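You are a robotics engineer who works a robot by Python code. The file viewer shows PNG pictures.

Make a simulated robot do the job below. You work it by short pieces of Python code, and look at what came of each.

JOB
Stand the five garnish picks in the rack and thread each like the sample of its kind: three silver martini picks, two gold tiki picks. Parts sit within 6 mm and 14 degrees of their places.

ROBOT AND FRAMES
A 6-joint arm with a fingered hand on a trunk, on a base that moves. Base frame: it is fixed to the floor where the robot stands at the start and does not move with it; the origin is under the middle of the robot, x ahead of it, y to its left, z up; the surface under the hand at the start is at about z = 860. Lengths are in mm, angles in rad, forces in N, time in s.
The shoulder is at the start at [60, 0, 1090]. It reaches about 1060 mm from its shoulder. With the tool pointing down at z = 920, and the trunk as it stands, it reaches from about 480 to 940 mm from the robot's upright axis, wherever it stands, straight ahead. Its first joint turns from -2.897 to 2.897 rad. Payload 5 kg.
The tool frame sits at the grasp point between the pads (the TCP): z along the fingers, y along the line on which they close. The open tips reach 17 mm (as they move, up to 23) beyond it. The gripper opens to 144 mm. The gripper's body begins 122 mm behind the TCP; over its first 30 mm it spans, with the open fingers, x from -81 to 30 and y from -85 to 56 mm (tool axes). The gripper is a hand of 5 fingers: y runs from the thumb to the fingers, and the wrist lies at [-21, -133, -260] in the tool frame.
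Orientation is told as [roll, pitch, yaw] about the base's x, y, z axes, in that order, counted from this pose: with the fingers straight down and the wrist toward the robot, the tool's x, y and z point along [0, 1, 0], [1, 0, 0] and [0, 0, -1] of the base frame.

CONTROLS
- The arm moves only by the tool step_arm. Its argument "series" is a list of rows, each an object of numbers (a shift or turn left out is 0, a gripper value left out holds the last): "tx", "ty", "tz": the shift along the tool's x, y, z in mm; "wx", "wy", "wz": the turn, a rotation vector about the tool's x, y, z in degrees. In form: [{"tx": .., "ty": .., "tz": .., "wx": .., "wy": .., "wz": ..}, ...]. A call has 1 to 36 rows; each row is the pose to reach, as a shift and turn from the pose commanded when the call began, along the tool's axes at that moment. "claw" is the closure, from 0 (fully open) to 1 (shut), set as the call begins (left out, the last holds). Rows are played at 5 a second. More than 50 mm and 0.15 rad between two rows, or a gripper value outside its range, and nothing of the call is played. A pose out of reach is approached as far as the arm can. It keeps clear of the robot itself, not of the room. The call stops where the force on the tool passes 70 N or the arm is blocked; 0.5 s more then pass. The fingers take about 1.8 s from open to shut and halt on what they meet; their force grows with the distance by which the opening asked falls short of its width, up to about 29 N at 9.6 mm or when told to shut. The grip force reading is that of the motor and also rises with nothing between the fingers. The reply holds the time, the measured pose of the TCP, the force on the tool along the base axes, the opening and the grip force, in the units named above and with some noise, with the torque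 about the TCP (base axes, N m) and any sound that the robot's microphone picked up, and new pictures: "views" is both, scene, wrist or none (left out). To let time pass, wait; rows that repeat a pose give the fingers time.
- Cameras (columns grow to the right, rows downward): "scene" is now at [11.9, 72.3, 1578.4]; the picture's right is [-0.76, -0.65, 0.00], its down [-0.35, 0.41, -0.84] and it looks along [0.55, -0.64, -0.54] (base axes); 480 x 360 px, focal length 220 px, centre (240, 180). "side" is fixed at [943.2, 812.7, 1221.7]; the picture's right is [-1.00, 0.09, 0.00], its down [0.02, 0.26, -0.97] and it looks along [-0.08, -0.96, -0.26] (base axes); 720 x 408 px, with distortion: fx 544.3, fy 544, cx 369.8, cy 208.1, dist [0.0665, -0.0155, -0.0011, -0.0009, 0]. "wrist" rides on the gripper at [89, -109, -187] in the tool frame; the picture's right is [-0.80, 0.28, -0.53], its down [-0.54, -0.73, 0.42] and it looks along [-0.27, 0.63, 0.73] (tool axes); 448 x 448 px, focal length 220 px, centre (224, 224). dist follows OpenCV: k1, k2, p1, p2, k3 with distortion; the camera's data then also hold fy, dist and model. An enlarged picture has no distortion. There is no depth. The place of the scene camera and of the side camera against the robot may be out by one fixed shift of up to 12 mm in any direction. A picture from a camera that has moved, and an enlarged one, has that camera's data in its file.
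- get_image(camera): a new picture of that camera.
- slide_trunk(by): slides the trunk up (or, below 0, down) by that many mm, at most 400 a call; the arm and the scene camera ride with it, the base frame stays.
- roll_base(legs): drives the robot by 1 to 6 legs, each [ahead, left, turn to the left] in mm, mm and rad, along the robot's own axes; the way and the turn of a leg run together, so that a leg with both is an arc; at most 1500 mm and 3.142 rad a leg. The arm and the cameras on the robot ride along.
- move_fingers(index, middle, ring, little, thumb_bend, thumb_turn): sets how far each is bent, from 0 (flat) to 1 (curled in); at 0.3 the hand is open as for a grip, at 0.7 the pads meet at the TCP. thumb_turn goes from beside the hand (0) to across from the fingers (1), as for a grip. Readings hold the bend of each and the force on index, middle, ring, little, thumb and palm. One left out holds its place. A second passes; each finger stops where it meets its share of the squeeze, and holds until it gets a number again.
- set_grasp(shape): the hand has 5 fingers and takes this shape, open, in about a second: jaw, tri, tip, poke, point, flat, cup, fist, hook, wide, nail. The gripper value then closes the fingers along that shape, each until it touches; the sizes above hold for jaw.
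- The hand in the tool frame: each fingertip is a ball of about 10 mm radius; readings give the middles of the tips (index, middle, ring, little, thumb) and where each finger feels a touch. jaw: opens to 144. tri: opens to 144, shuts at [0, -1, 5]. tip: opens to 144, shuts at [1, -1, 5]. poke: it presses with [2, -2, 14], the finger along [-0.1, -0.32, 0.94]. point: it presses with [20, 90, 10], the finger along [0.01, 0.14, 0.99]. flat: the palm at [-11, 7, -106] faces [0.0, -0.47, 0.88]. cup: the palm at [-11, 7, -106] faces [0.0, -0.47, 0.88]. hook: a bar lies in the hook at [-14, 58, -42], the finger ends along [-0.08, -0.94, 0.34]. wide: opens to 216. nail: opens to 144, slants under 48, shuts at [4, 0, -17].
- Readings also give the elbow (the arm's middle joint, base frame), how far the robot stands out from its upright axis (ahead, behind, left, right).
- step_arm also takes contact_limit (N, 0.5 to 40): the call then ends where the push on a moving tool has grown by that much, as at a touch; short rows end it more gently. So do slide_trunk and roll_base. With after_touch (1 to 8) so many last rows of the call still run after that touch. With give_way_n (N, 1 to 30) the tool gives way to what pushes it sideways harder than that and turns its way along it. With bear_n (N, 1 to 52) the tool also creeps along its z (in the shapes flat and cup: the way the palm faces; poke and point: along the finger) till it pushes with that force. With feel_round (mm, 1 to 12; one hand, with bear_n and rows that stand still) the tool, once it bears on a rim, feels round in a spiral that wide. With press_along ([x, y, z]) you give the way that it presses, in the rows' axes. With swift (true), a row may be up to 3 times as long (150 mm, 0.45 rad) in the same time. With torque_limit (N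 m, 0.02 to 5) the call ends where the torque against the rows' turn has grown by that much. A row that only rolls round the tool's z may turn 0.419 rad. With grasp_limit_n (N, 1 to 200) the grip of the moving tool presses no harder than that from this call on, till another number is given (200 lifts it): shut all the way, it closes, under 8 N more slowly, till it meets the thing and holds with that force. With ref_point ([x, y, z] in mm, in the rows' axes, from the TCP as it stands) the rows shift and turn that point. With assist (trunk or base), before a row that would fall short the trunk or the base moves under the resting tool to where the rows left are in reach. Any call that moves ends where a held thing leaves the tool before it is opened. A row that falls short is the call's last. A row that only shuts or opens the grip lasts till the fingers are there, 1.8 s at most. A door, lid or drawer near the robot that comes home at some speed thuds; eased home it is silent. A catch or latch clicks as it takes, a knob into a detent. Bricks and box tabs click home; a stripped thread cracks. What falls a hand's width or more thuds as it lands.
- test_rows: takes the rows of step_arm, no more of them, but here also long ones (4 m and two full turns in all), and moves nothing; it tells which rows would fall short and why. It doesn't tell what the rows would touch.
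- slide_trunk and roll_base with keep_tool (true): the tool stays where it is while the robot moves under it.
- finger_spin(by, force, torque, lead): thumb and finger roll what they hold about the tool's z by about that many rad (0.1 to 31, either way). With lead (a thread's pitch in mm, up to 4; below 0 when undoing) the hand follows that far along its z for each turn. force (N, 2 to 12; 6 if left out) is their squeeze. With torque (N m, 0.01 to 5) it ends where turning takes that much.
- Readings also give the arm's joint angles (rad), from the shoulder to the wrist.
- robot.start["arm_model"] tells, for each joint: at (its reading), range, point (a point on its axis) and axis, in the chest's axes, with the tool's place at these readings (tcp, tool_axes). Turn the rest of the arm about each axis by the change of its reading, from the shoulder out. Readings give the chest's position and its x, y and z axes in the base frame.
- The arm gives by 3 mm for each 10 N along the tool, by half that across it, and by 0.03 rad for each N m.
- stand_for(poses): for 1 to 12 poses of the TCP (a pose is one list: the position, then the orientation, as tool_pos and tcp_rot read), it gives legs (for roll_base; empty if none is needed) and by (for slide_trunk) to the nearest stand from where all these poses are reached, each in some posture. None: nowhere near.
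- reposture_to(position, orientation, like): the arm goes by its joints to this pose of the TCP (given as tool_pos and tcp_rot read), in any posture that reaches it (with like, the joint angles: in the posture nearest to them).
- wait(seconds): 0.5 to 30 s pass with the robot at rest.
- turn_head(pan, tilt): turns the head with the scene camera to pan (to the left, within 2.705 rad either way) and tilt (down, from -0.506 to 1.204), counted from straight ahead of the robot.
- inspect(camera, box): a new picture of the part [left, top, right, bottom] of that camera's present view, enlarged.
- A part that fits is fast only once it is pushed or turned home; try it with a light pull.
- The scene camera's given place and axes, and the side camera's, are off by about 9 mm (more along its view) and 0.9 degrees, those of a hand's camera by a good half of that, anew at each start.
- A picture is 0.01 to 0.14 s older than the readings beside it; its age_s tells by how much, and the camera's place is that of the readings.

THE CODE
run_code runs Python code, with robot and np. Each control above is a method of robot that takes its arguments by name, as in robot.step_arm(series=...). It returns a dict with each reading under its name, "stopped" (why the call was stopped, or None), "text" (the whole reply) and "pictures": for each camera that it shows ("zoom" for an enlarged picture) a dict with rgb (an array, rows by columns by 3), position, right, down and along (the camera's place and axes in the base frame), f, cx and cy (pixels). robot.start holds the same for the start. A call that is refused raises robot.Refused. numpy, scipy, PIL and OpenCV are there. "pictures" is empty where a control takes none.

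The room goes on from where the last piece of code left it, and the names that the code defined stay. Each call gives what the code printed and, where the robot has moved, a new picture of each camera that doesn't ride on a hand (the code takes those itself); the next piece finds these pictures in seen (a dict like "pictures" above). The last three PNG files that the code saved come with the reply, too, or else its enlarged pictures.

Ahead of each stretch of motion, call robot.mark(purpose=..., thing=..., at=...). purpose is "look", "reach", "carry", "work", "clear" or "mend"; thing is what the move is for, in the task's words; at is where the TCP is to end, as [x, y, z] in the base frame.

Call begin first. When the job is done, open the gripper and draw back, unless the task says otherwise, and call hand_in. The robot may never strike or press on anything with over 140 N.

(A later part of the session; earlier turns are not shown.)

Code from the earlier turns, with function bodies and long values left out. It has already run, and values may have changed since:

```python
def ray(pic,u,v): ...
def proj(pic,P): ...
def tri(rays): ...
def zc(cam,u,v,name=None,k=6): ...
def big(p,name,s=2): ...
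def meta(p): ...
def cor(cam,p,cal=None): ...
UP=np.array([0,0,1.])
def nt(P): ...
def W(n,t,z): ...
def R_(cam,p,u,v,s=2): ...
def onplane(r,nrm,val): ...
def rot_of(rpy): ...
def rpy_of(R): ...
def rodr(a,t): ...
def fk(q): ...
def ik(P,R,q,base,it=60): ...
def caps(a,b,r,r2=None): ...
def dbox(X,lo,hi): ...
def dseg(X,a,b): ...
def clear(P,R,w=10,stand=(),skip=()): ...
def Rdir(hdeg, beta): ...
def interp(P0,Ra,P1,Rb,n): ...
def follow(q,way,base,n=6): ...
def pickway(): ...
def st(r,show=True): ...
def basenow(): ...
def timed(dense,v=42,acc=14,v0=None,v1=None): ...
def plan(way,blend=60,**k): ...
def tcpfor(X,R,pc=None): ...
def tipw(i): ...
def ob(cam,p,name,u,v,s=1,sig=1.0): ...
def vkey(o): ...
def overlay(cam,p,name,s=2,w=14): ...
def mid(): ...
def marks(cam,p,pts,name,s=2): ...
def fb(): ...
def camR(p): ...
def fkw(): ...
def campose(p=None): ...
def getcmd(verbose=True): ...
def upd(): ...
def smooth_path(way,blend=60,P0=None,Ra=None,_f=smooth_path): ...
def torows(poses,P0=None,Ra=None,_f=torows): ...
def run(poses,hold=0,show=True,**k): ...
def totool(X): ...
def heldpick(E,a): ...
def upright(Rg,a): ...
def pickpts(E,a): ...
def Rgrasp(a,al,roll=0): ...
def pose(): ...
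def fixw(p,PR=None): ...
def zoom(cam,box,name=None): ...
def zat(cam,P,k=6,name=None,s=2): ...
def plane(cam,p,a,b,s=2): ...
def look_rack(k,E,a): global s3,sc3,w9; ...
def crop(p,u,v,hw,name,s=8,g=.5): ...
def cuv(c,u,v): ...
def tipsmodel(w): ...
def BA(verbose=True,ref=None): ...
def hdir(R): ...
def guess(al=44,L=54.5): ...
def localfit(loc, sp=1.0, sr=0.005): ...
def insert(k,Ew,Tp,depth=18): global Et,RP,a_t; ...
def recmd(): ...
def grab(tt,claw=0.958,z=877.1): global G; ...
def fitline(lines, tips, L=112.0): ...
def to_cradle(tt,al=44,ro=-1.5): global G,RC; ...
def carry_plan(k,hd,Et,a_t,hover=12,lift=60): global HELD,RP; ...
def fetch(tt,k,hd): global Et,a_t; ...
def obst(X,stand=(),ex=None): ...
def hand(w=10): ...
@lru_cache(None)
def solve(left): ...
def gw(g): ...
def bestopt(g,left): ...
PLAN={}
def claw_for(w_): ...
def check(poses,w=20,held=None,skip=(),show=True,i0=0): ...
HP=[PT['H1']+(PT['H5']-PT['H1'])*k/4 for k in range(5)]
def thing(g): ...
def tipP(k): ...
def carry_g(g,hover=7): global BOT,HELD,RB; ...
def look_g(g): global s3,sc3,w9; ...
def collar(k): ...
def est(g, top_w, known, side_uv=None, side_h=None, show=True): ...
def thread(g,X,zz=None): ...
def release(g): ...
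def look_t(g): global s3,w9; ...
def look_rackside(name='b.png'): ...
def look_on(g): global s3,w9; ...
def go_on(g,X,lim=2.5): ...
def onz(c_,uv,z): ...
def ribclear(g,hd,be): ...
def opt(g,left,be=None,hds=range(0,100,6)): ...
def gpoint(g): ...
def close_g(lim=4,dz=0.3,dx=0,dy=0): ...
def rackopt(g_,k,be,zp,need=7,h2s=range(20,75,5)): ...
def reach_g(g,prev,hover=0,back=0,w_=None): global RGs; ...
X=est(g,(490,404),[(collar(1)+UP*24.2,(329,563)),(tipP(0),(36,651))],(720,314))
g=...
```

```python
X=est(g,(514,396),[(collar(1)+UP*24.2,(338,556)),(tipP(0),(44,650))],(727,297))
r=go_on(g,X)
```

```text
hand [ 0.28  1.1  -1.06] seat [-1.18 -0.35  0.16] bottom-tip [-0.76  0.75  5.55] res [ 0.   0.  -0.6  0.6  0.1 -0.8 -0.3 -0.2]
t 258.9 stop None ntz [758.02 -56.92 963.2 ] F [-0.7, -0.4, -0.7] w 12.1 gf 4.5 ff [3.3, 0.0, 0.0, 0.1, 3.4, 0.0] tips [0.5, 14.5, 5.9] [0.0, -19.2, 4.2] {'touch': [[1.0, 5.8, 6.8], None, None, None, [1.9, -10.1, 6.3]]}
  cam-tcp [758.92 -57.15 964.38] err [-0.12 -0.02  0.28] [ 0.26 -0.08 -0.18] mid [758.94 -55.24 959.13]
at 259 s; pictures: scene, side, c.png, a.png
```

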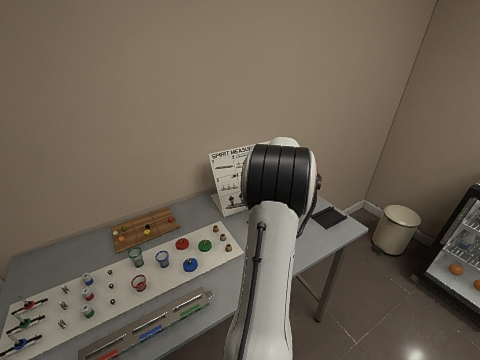

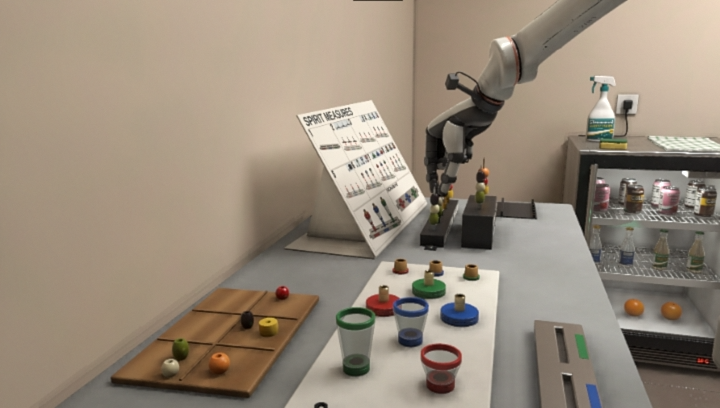

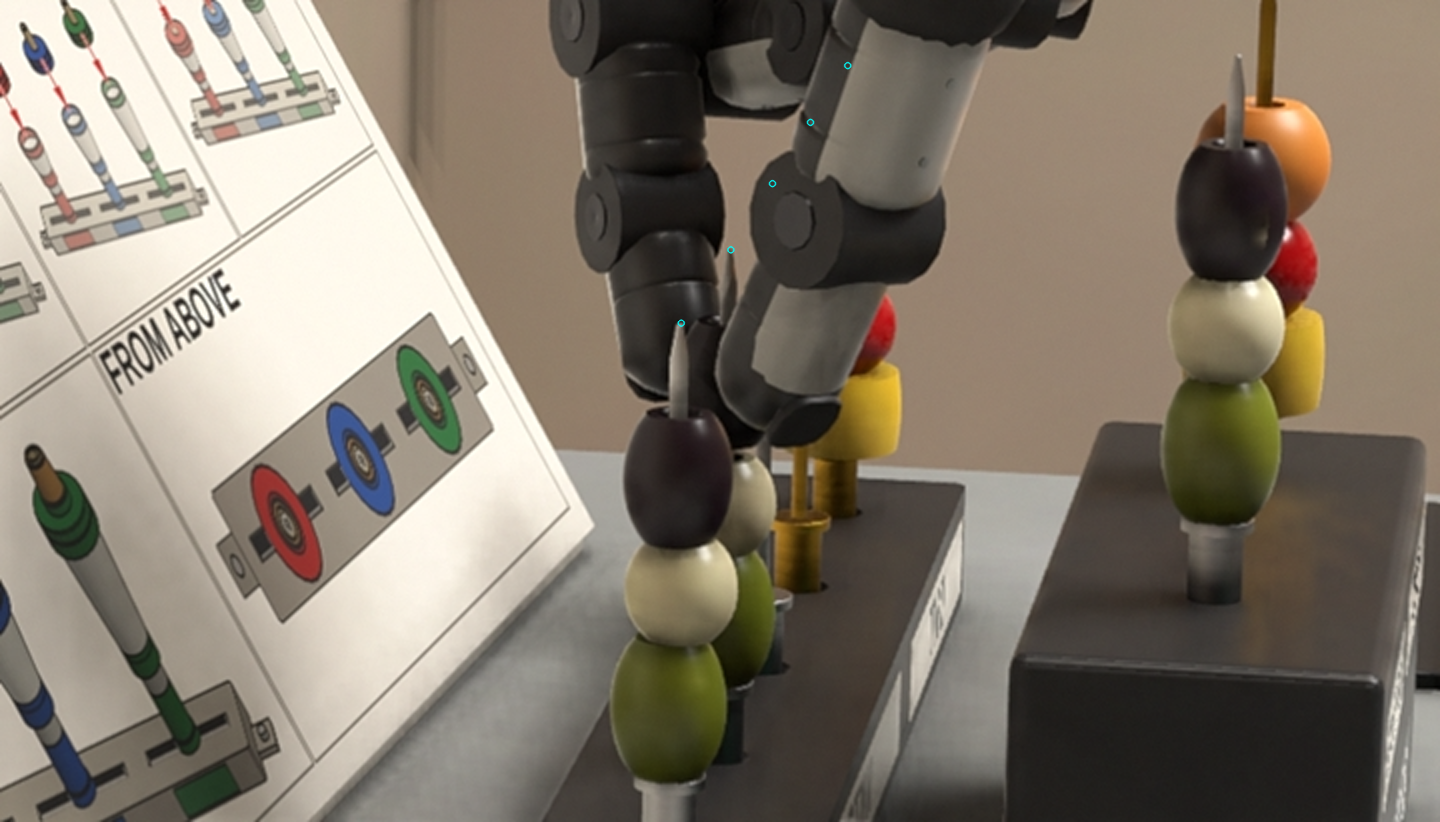

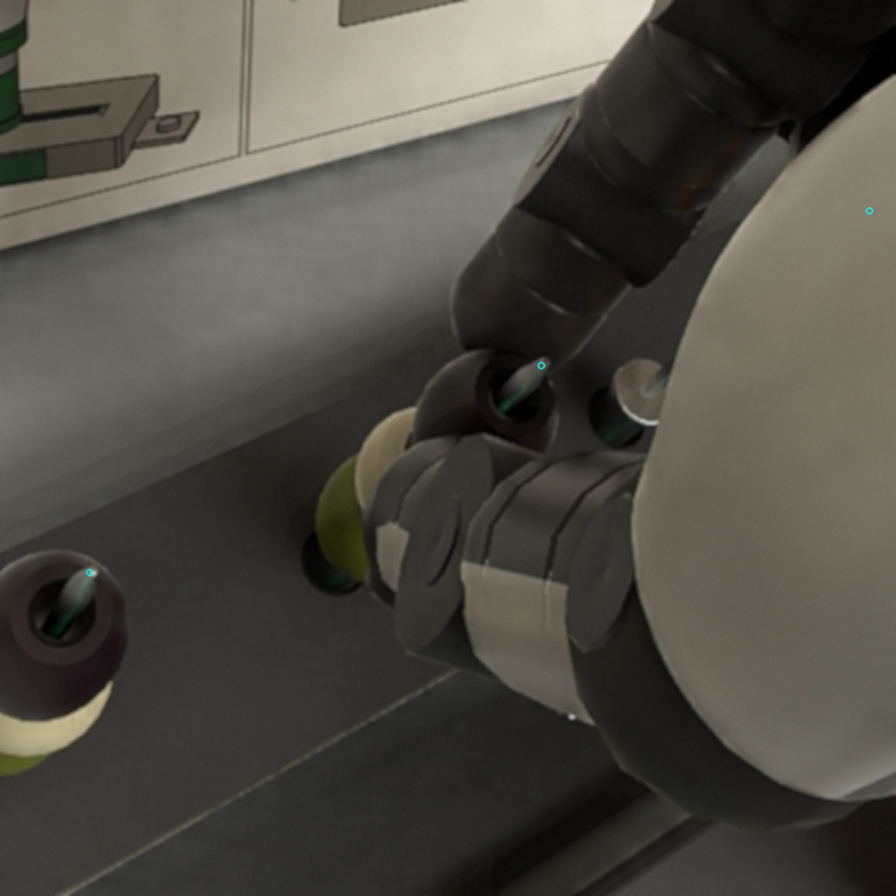

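```python
PLAN['G2']['hd']=70
if release(g):
    prev,g=g,'G2'
    if reach_g(g,prev,w_=28): look_rackside(); look_t(g)
```

```text
t 260.4 stop None ntz [757.95 -57.05 963.4 ] F [-0.5, 0.3, -0.3] w 26.0 gf 0.1 ff [0.0, 0.1, 0.0, 0.0, 0.0, 0.1] tips [1.4, 22.9, 6.5] [0.1, -24.7, 3.9] {}
  cam-tcp [758.96 -57.25 964.49] err [-0.08 -0.12  0.39] [ 0.25 -0.09 -0.19] mid [760.52 -56.27 959.05]
rows 23 ikerr 0.0 sv 58 dj 0.11 clear [(11.1, 'thumb', 'W1', 22), (12.3, 'thumb', 'W1', 21)] held [(99,)]
leaves at z 1029.0 1028.0 29.6
t 265.9 stop None ntz [989.62 541.12 891.  ] F [0.5, 0.6, 0.1] w 26.0 gf 0.1 ff [0.0, 0.0, 0.0, 0.0, 0.2, 0.0] tips [1.4, 22.9, 6.5] [0.1, -24.7, 3.9] {}
  cam-tcp [990.92 542.21 890.33] err [ 0.41  1.08 -0.4 ] [ 0.1  -0.01 -0.13] mid [991.35 542.61 885.69]
drift [0.04 0.49 0.43] 0.04
at 266 s; pictures: scene, side, b.png, a.png, c.png
```

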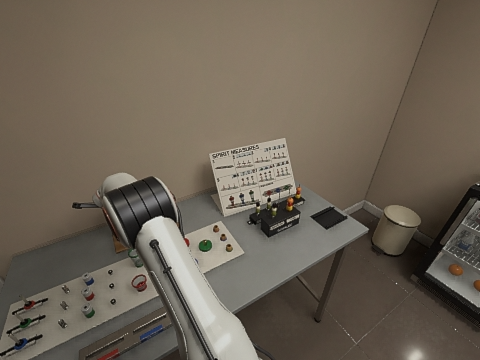

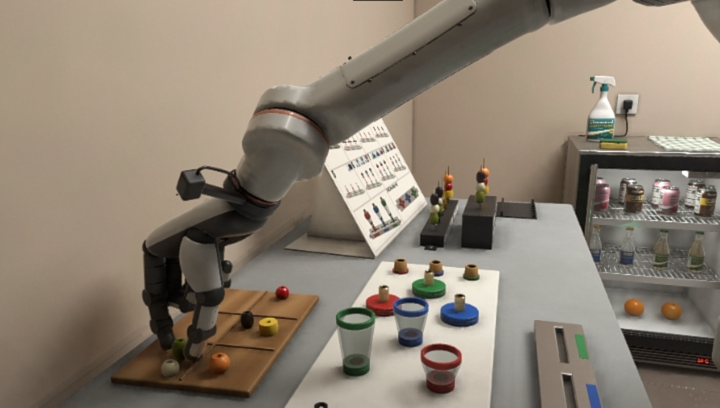

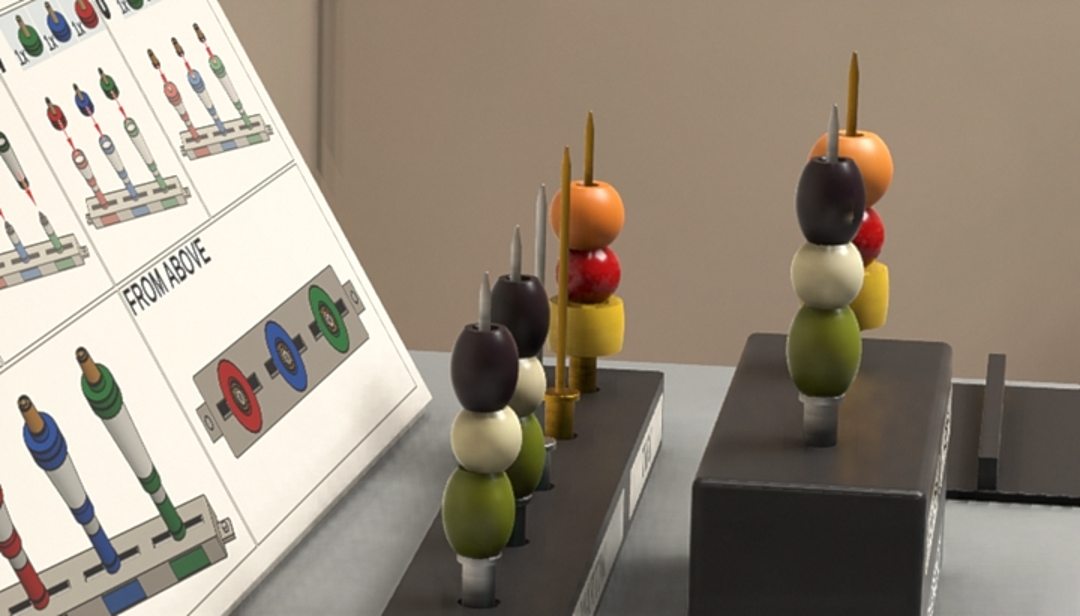

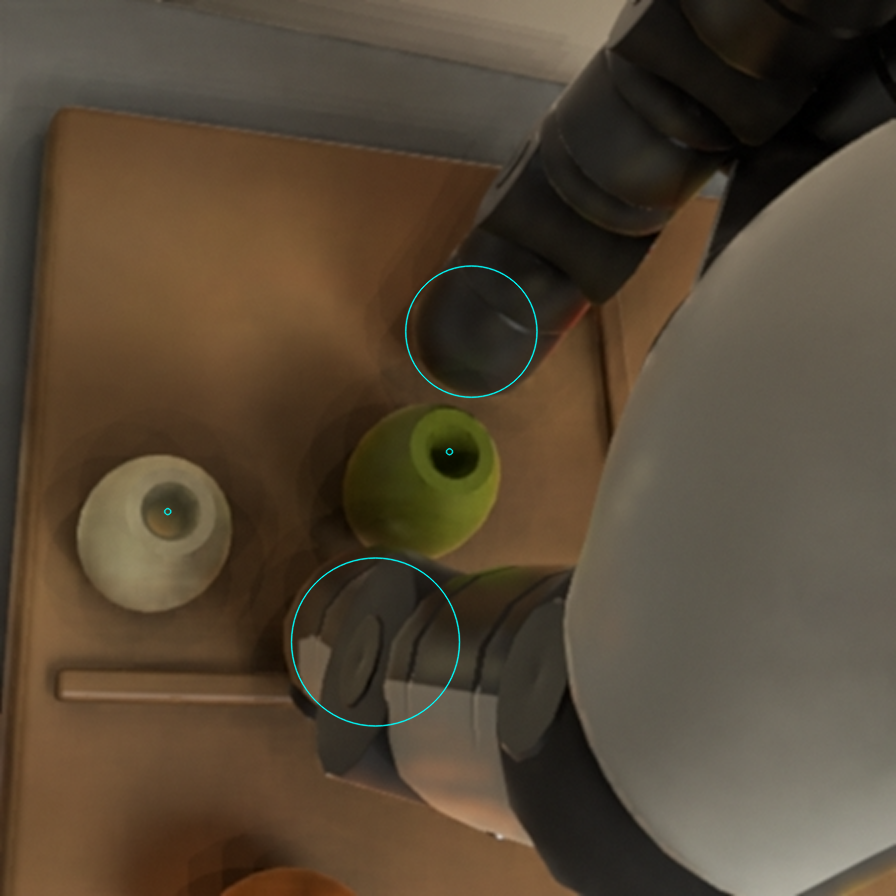

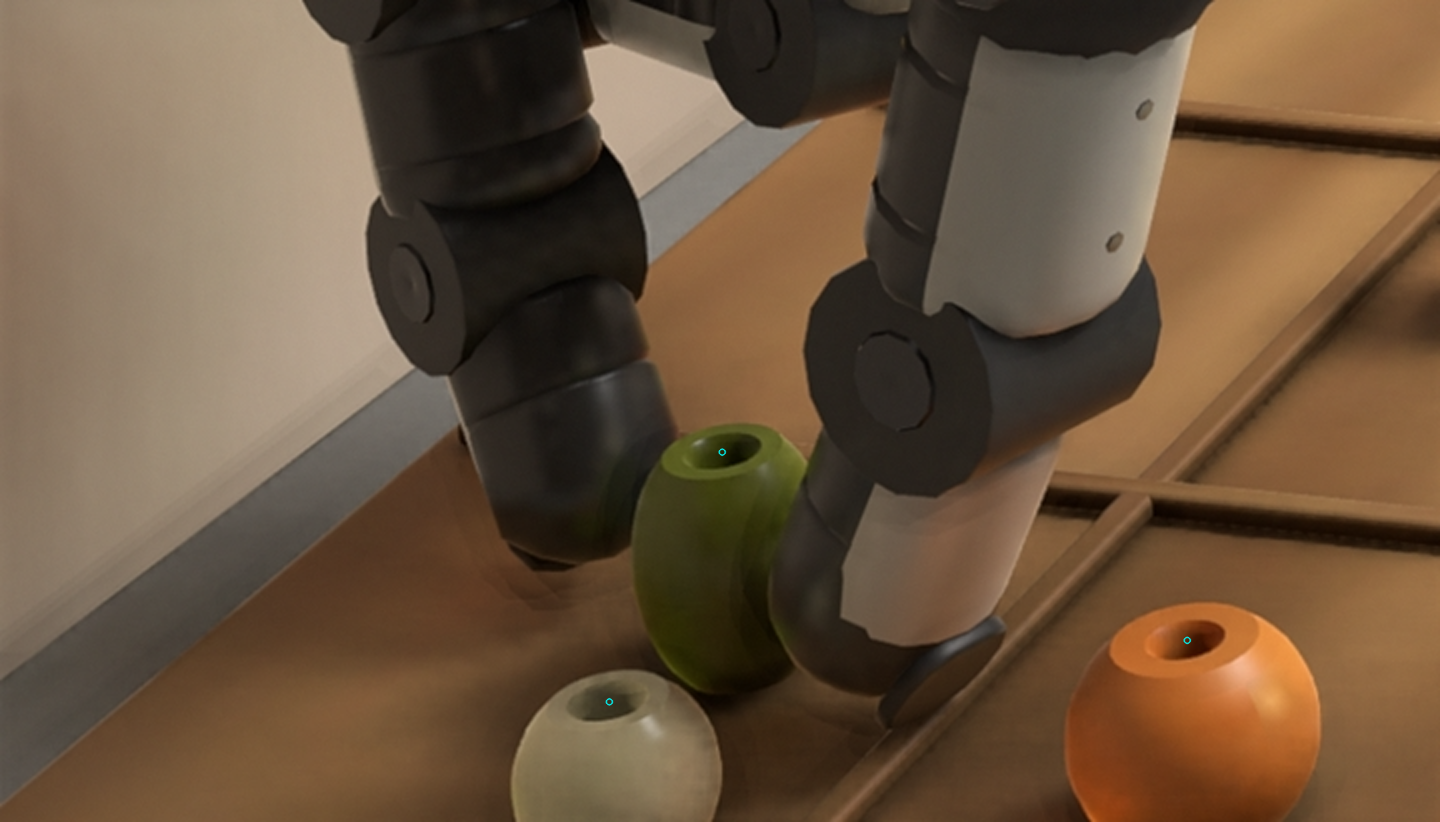

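```python
PLAN['G2']['zz']=941.5
if close_g(dz=0,dx=-.4) and carry_g(g): look_g(g)
```

```text
t 267.0 stop None ntz [989.68 539.76 890.8 ] F [0.6, 0.5, -0.7] w 15.4 gf 4.0 ff [4.4, 0.0, 0.0, 0.0, 4.3, 0.0] tips [1.2, 17.2, 5.6] [0.0, -19.6, 4.1] {'touch': [[0.0, 8.6, 7.1], None, None, None, [0.7, -10.1, 6.2]]}
  cam-tcp [990.43 539.97 891.95] err [ 0.09 -0.42  1.54] [ 0.08  0.07 -0.09] mid [990.58 541.87 885.71]
gap 16.9
rows 22 ikerr 0.0 sv 59 dj 0.12 clear [(18.8, 'index', 'p2', 21), (21.0, 'index', 'p2', 20)] held [(4.0, 'p2', 21), (8.4, 'p2', 20)]
t 272.6 stop None ntz [ 759.51 -114.77 1005.2 ] F [0.2, 0.4, -0.2] w 11.6 gf 4.0 ff [3.7, 0.1, 0.0, 0.0, 3.8, 0.0] tips [1.2, 17.2, 5.6] [2.3, -18.0, 4.7] {'touch': [[0.1, 9.6, 7.4], None, None, None, [3.1, -9.5, 4.9]]}
  cam-tcp [ 760.22 -116.36 1005.4 ] err [ 2.35 -0.48  0.51] [ 0.11  0.01 -0.01] mid [ 760.16 -114.57 1000.09]
drift [ 0.3   0.02 -0.27] 0.07
at 273 s; pictures: scene, side, a.png, c.png, b.png
```

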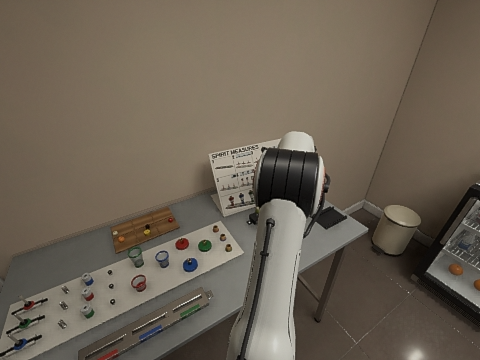

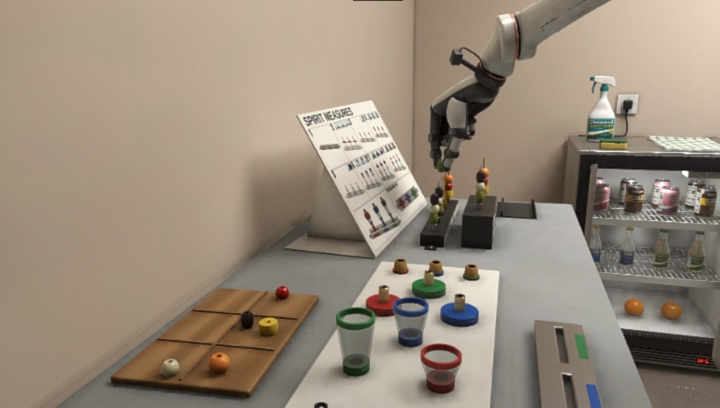

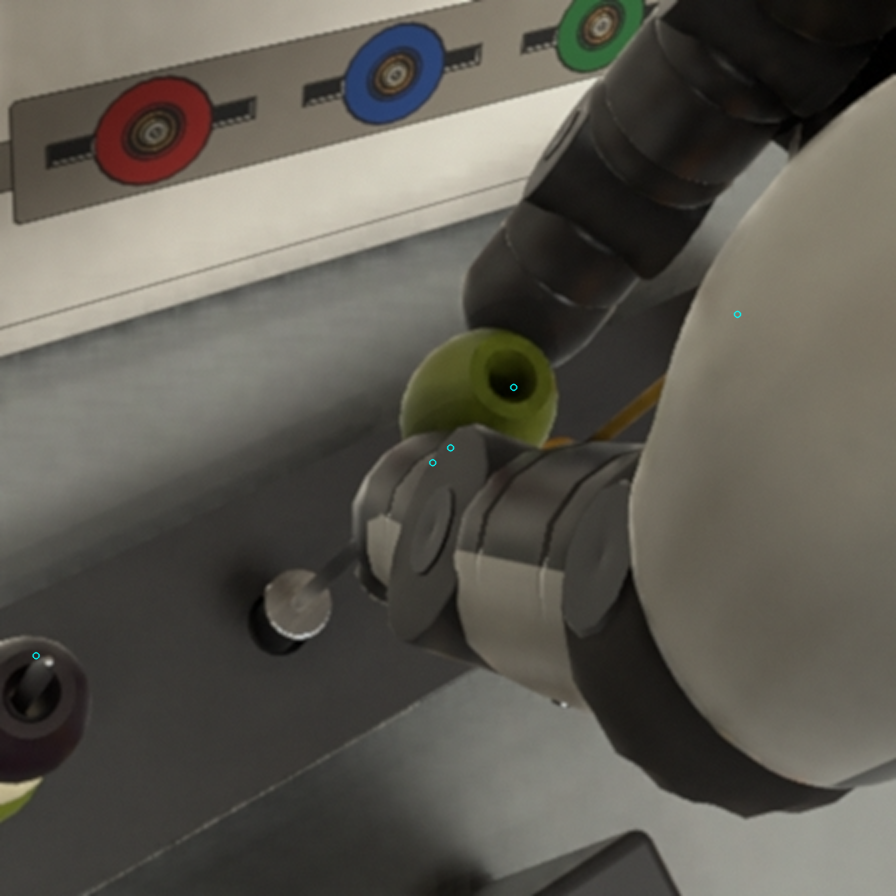

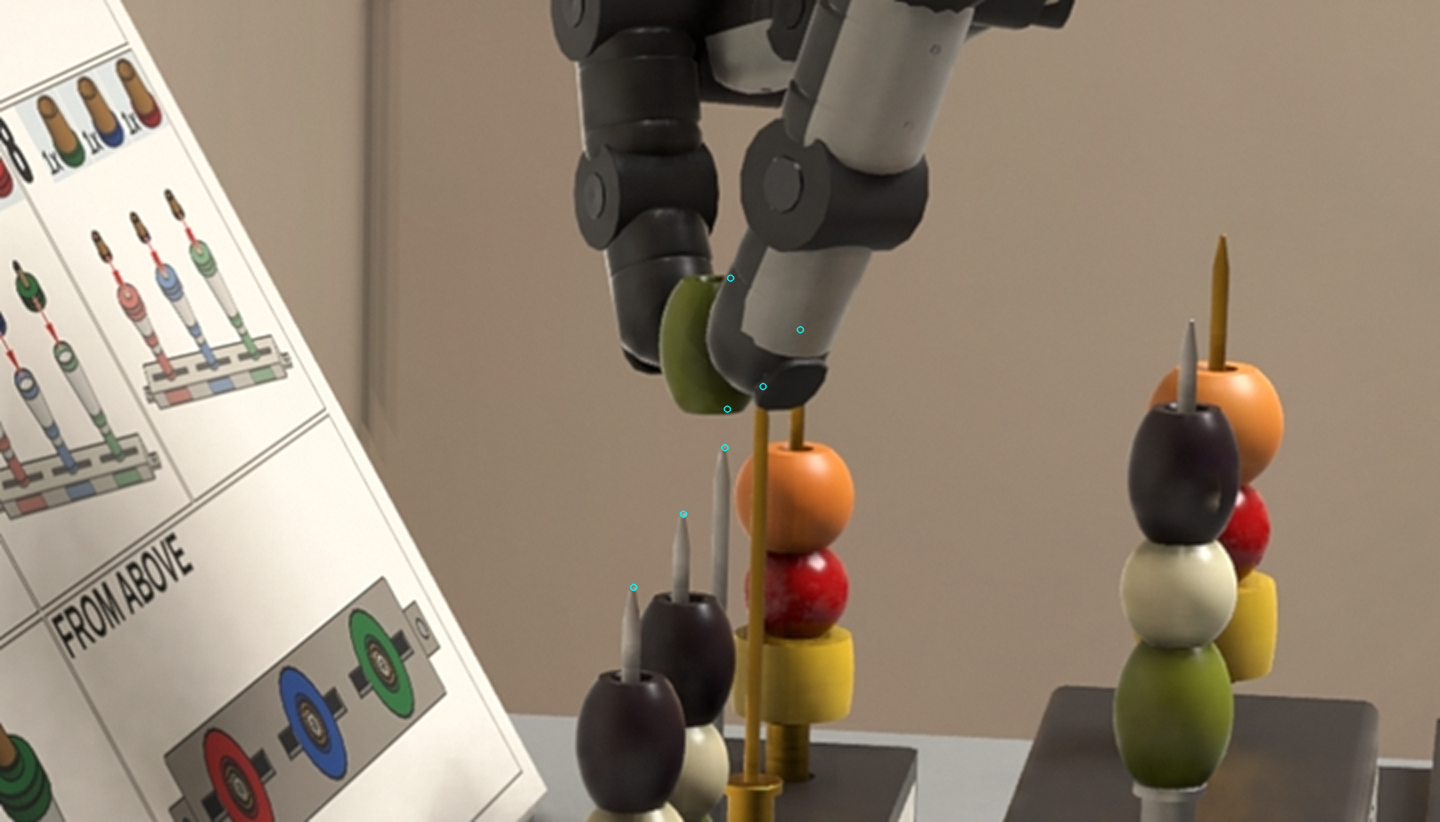

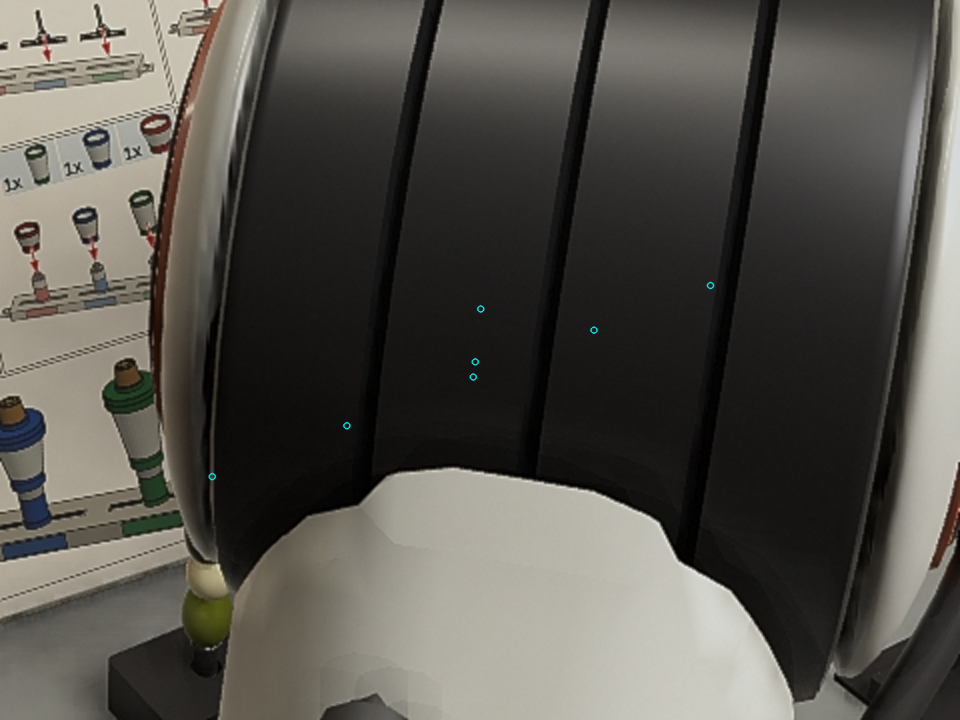

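```python
X=est(g,(512,376),[(collar(2),(298,604)),(tipP(1),(49,661))],(717,280))
r=go_on(g,X,lim=3.5)
```

```text
hand [ 1.17  0.98 -0.55] seat [ 0.71  1.09 -0.11] bottom-tip [2.15 0.55 6.88] res [-0.   0.4 -0.1  0.  -0.4 -0.4 -0.2 -0.2]
t 275.5 stop None ntz [ 754.72 -115.63  948.9 ] F [0.0, -0.2, 0.0] w 12.7 gf 4.4 ff [4.3, 0.1, 0.0, 0.0, 4.3, 0.0] tips [1.2, 17.2, 5.6] [0.2, -18.5, 5.4] {'touch': [[0.5, 9.1, 7.0], None, None, None, [1.2, -10.4, 6.0]]}
  cam-tcp [ 755.66 -114.92  948.33] err [ 0.2   1.71 -1.  ] [ 0.28 -0.12 -0.07] mid [ 756.9  -115.75  944.03]
at 276 s; pictures: scene, side, c.png, a.png
```

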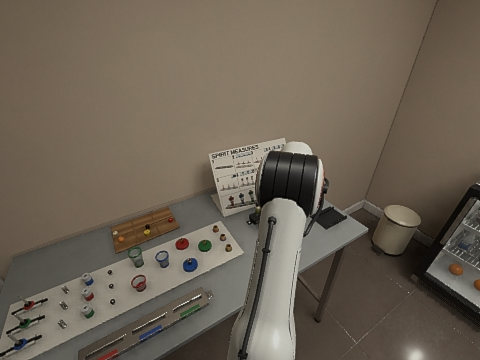

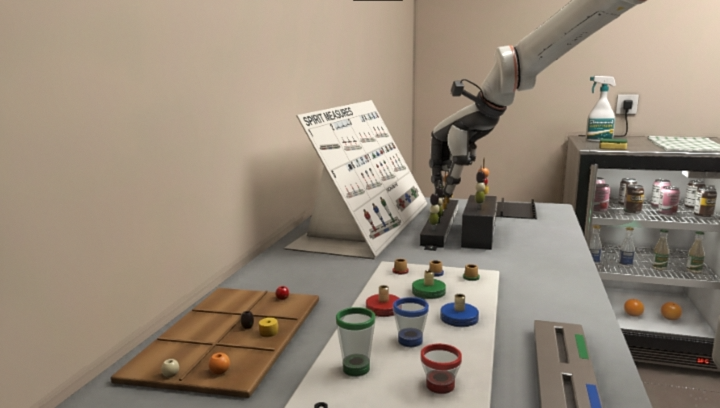

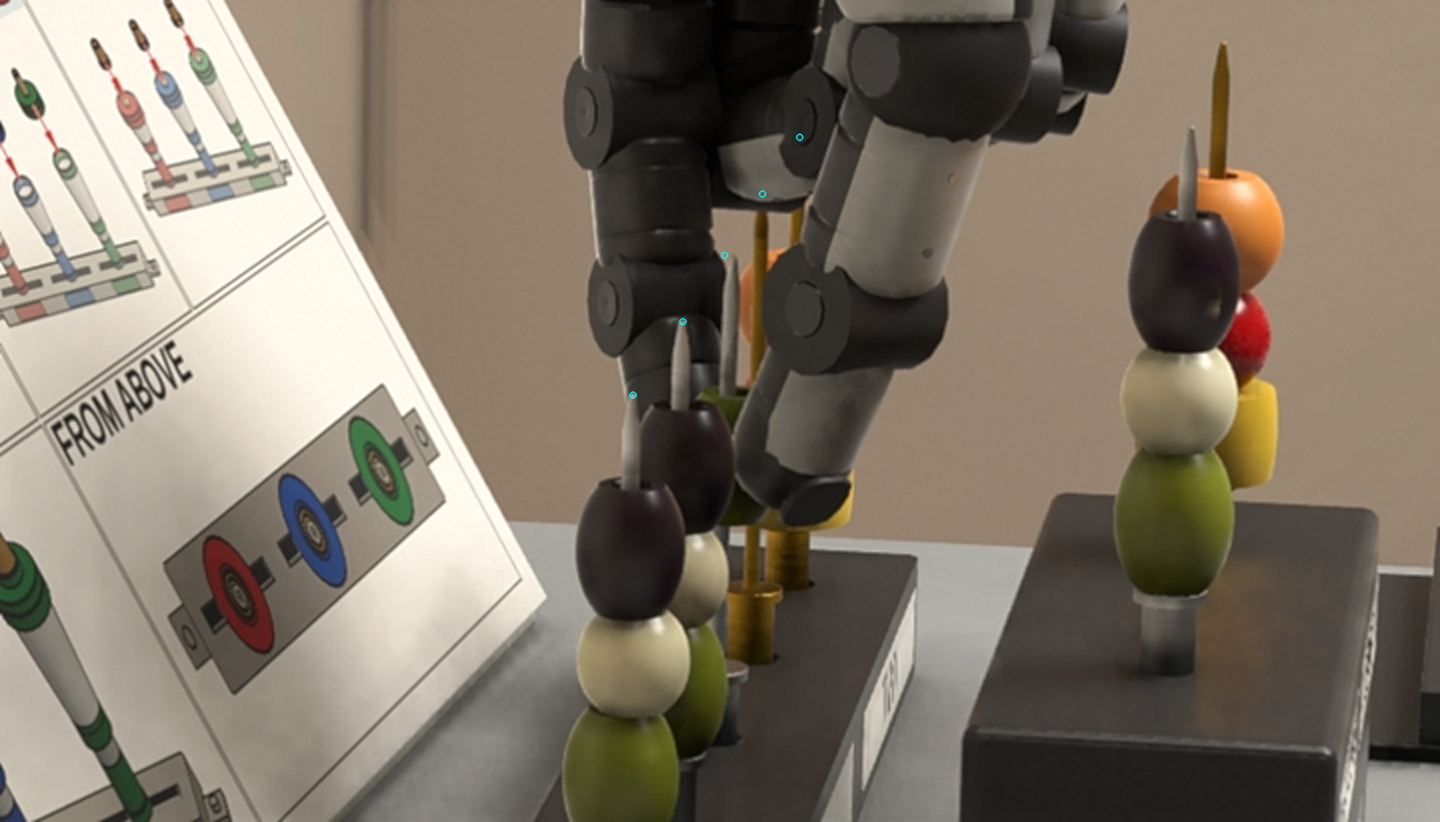

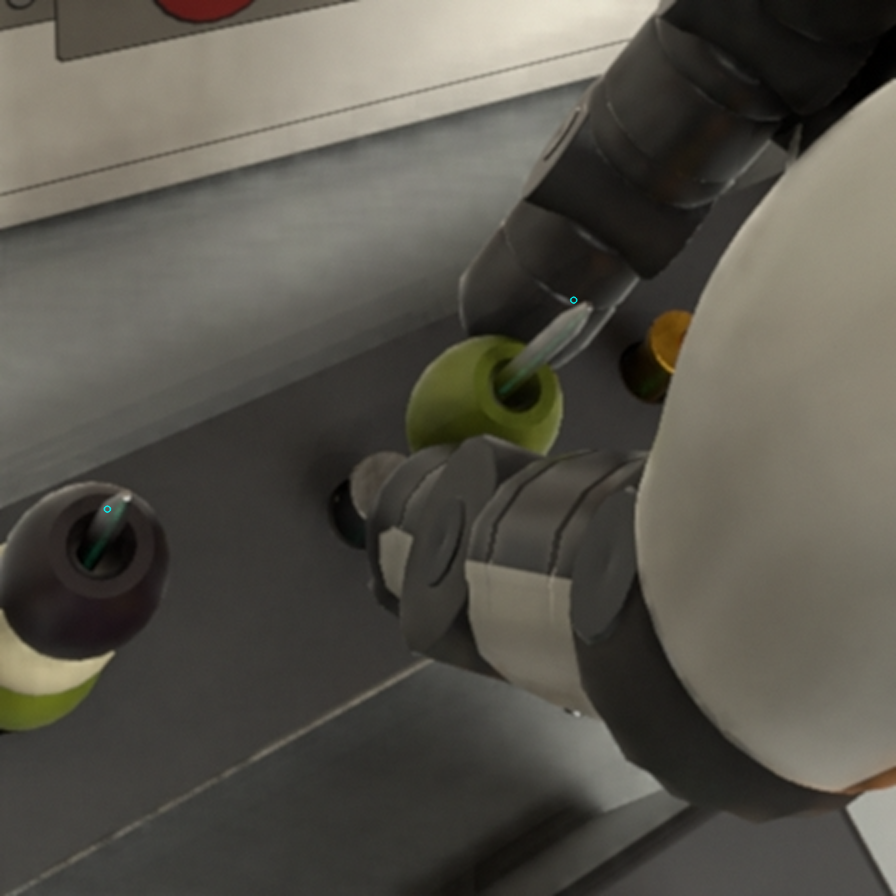

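```python
def look_rackside(name='b.png'):
    global sr
    sr=zat('side',HP[2]+UP*70,k=6);marks('side',sr,[tipP(j) for j in range(5)],name)
if release(g):
    prev,g=g,'W1'
    if reach_g(g,prev,w_=28): look_rackside(); look_t(g)
```

```text
t 277.2 stop None ntz [ 754.79 -115.82  949.4 ] F [-0.8, -1.1, 0.0] w 28.4 gf 0.0 ff [0.0, 0.0, 0.0, 0.0, 0.0, 0.0] tips [-0.1, 23.9, 6.3] [0.5, -25.3, 3.7] {}
  cam-tcp [ 755.74 -115.21  948.75] err [ 0.28  1.43 -0.58] [ 0.23 -0.1  -0.06] mid [ 756.61 -116.36  944.37]
rows 25 ikerr 0.0 sv 64 dj 0.2 clear [(15.9, 'curl', 'p3', 0), (25.1, 'thumb', 'p1', 1)] held [(99,)]
leaves at z 1028.0 1029.0 16.4
t 283.2 stop None ntz [979.83 576.38 888.8 ] F [0.6, -0.6, -0.4] w 27.3 gf 0.1 ff [0.0, 0.0, 0.1, 0.0, 0.1, 0.0] tips [0.1, 22.2, 5.7] [0.5, -25.3, 3.7] {}
  cam-tcp [979.93 576.99 888.73] err [-0.22  0.83  1.09] [ 0.03 -0.04  0.06] mid [980.99 576.98 883.01]
drift [ 0.04 -0.1  -0.38] 0.09
at 283 s; pictures: scene, side, b.png, a.png, c.png
```

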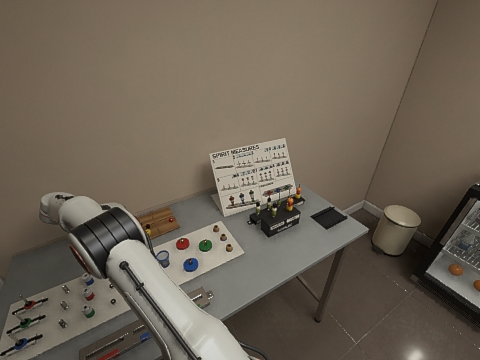

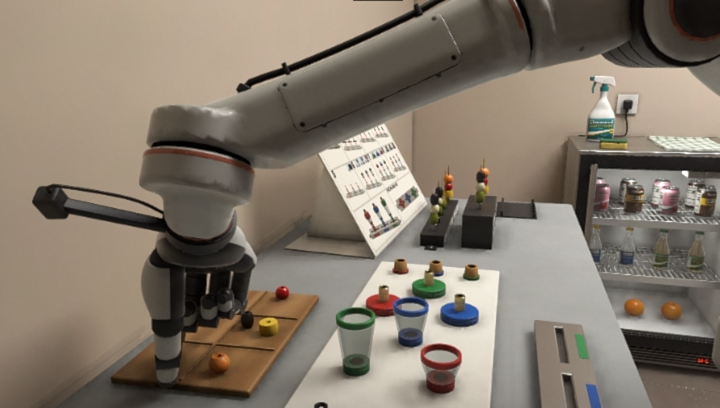

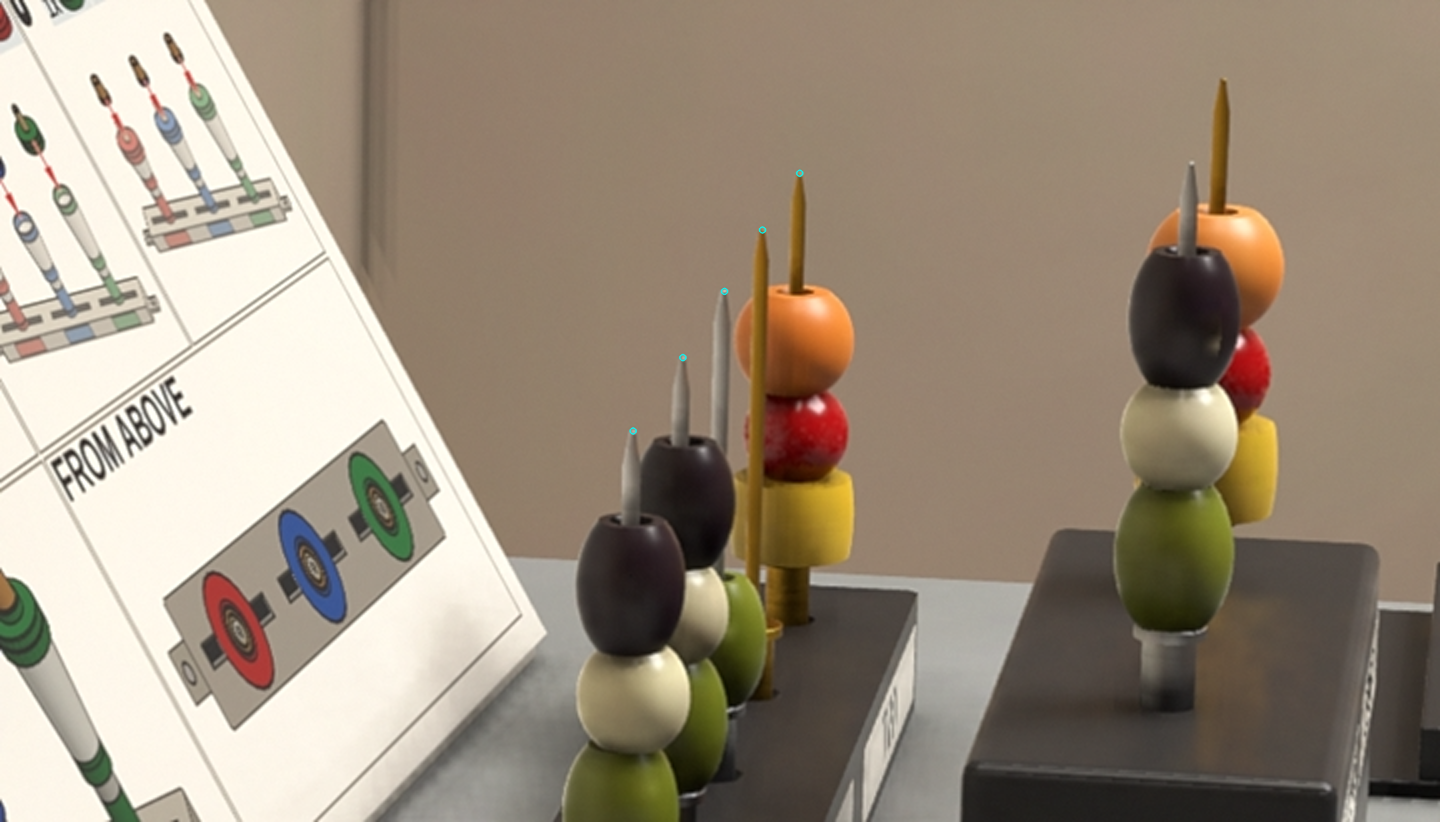

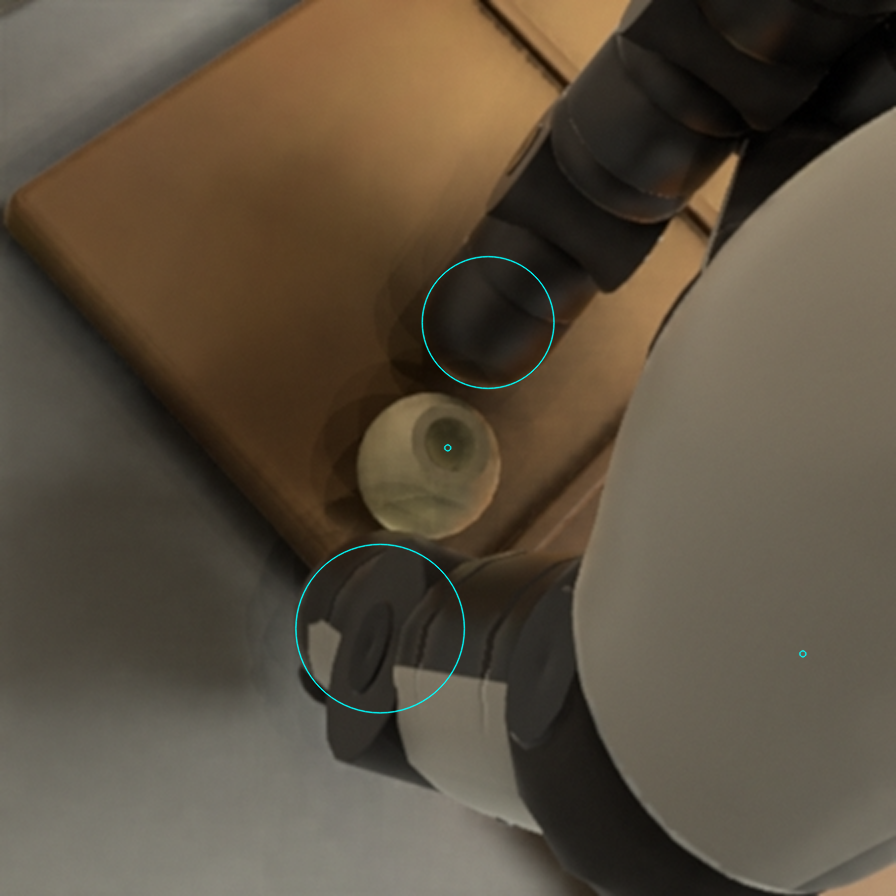

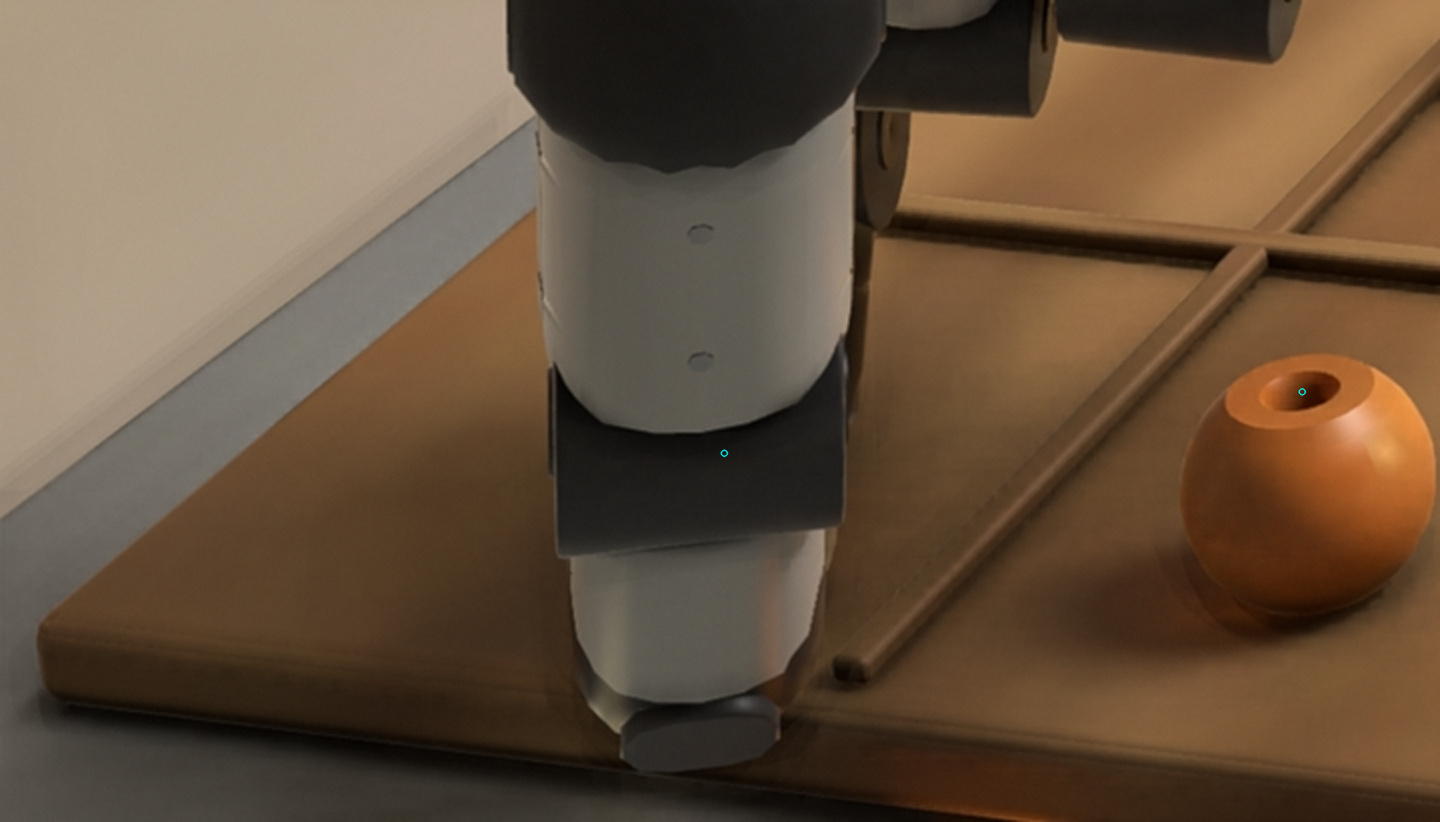

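```python
if close_g(dz=0.2) and carry_g(g): look_g(g)
```

```text
t 284.3 stop None ntz [980.21 576.2  888.7 ] F [0.4, 0.3, -0.1] w 16.1 gf 4.0 ff [2.9, 0.1, 0.0, 0.1, 3.0, 0.1] tips [1.1, 16.4, 5.4] [-0.2, -18.5, 3.9] {'touch': [[0.7, 8.3, 7.0], None, None, None, [-0.5, -7.4, 5.2]]}
  cam-tcp [980.21 576.8  888.54] err [0.1  0.56 0.42] [ 0.08 -0.05  0.02] mid [981.2  576.96 883.59]
gap 15.0
rows 23 ikerr 0.0 sv 63 dj 0.2 clear [(16.8, 'index', 'p2', 22), (18.8, 'index', 'p2', 21)] held [(4.0, 'p2', 22), (8.2, 'p2', 21)]
t 290.1 stop None ntz [ 757.12 -117.   1003.6 ] F [0.1, -1.1, 1.1] w 10.9 gf 4.2 ff [3.7, 0.1, 0.0, 0.1, 3.7, 0.1] tips [0.5, 16.1, 5.8] [-0.2, -16.8, 3.6] {'touch': [[0.9, 7.6, 6.4], None, None, None, [-0.5, -8.0, 6.1]]}
  cam-tcp [ 758.45 -115.91 1002.43] err [ 0.41 -0.36 -0.17] [-0.22  0.08 -0.32] mid [ 759.1  -115.28  997.94]
drift [ 0.03 -0.22  0.58] 0.12
at 290 s; pictures: scene, side, a.png, c.png, b.png
```

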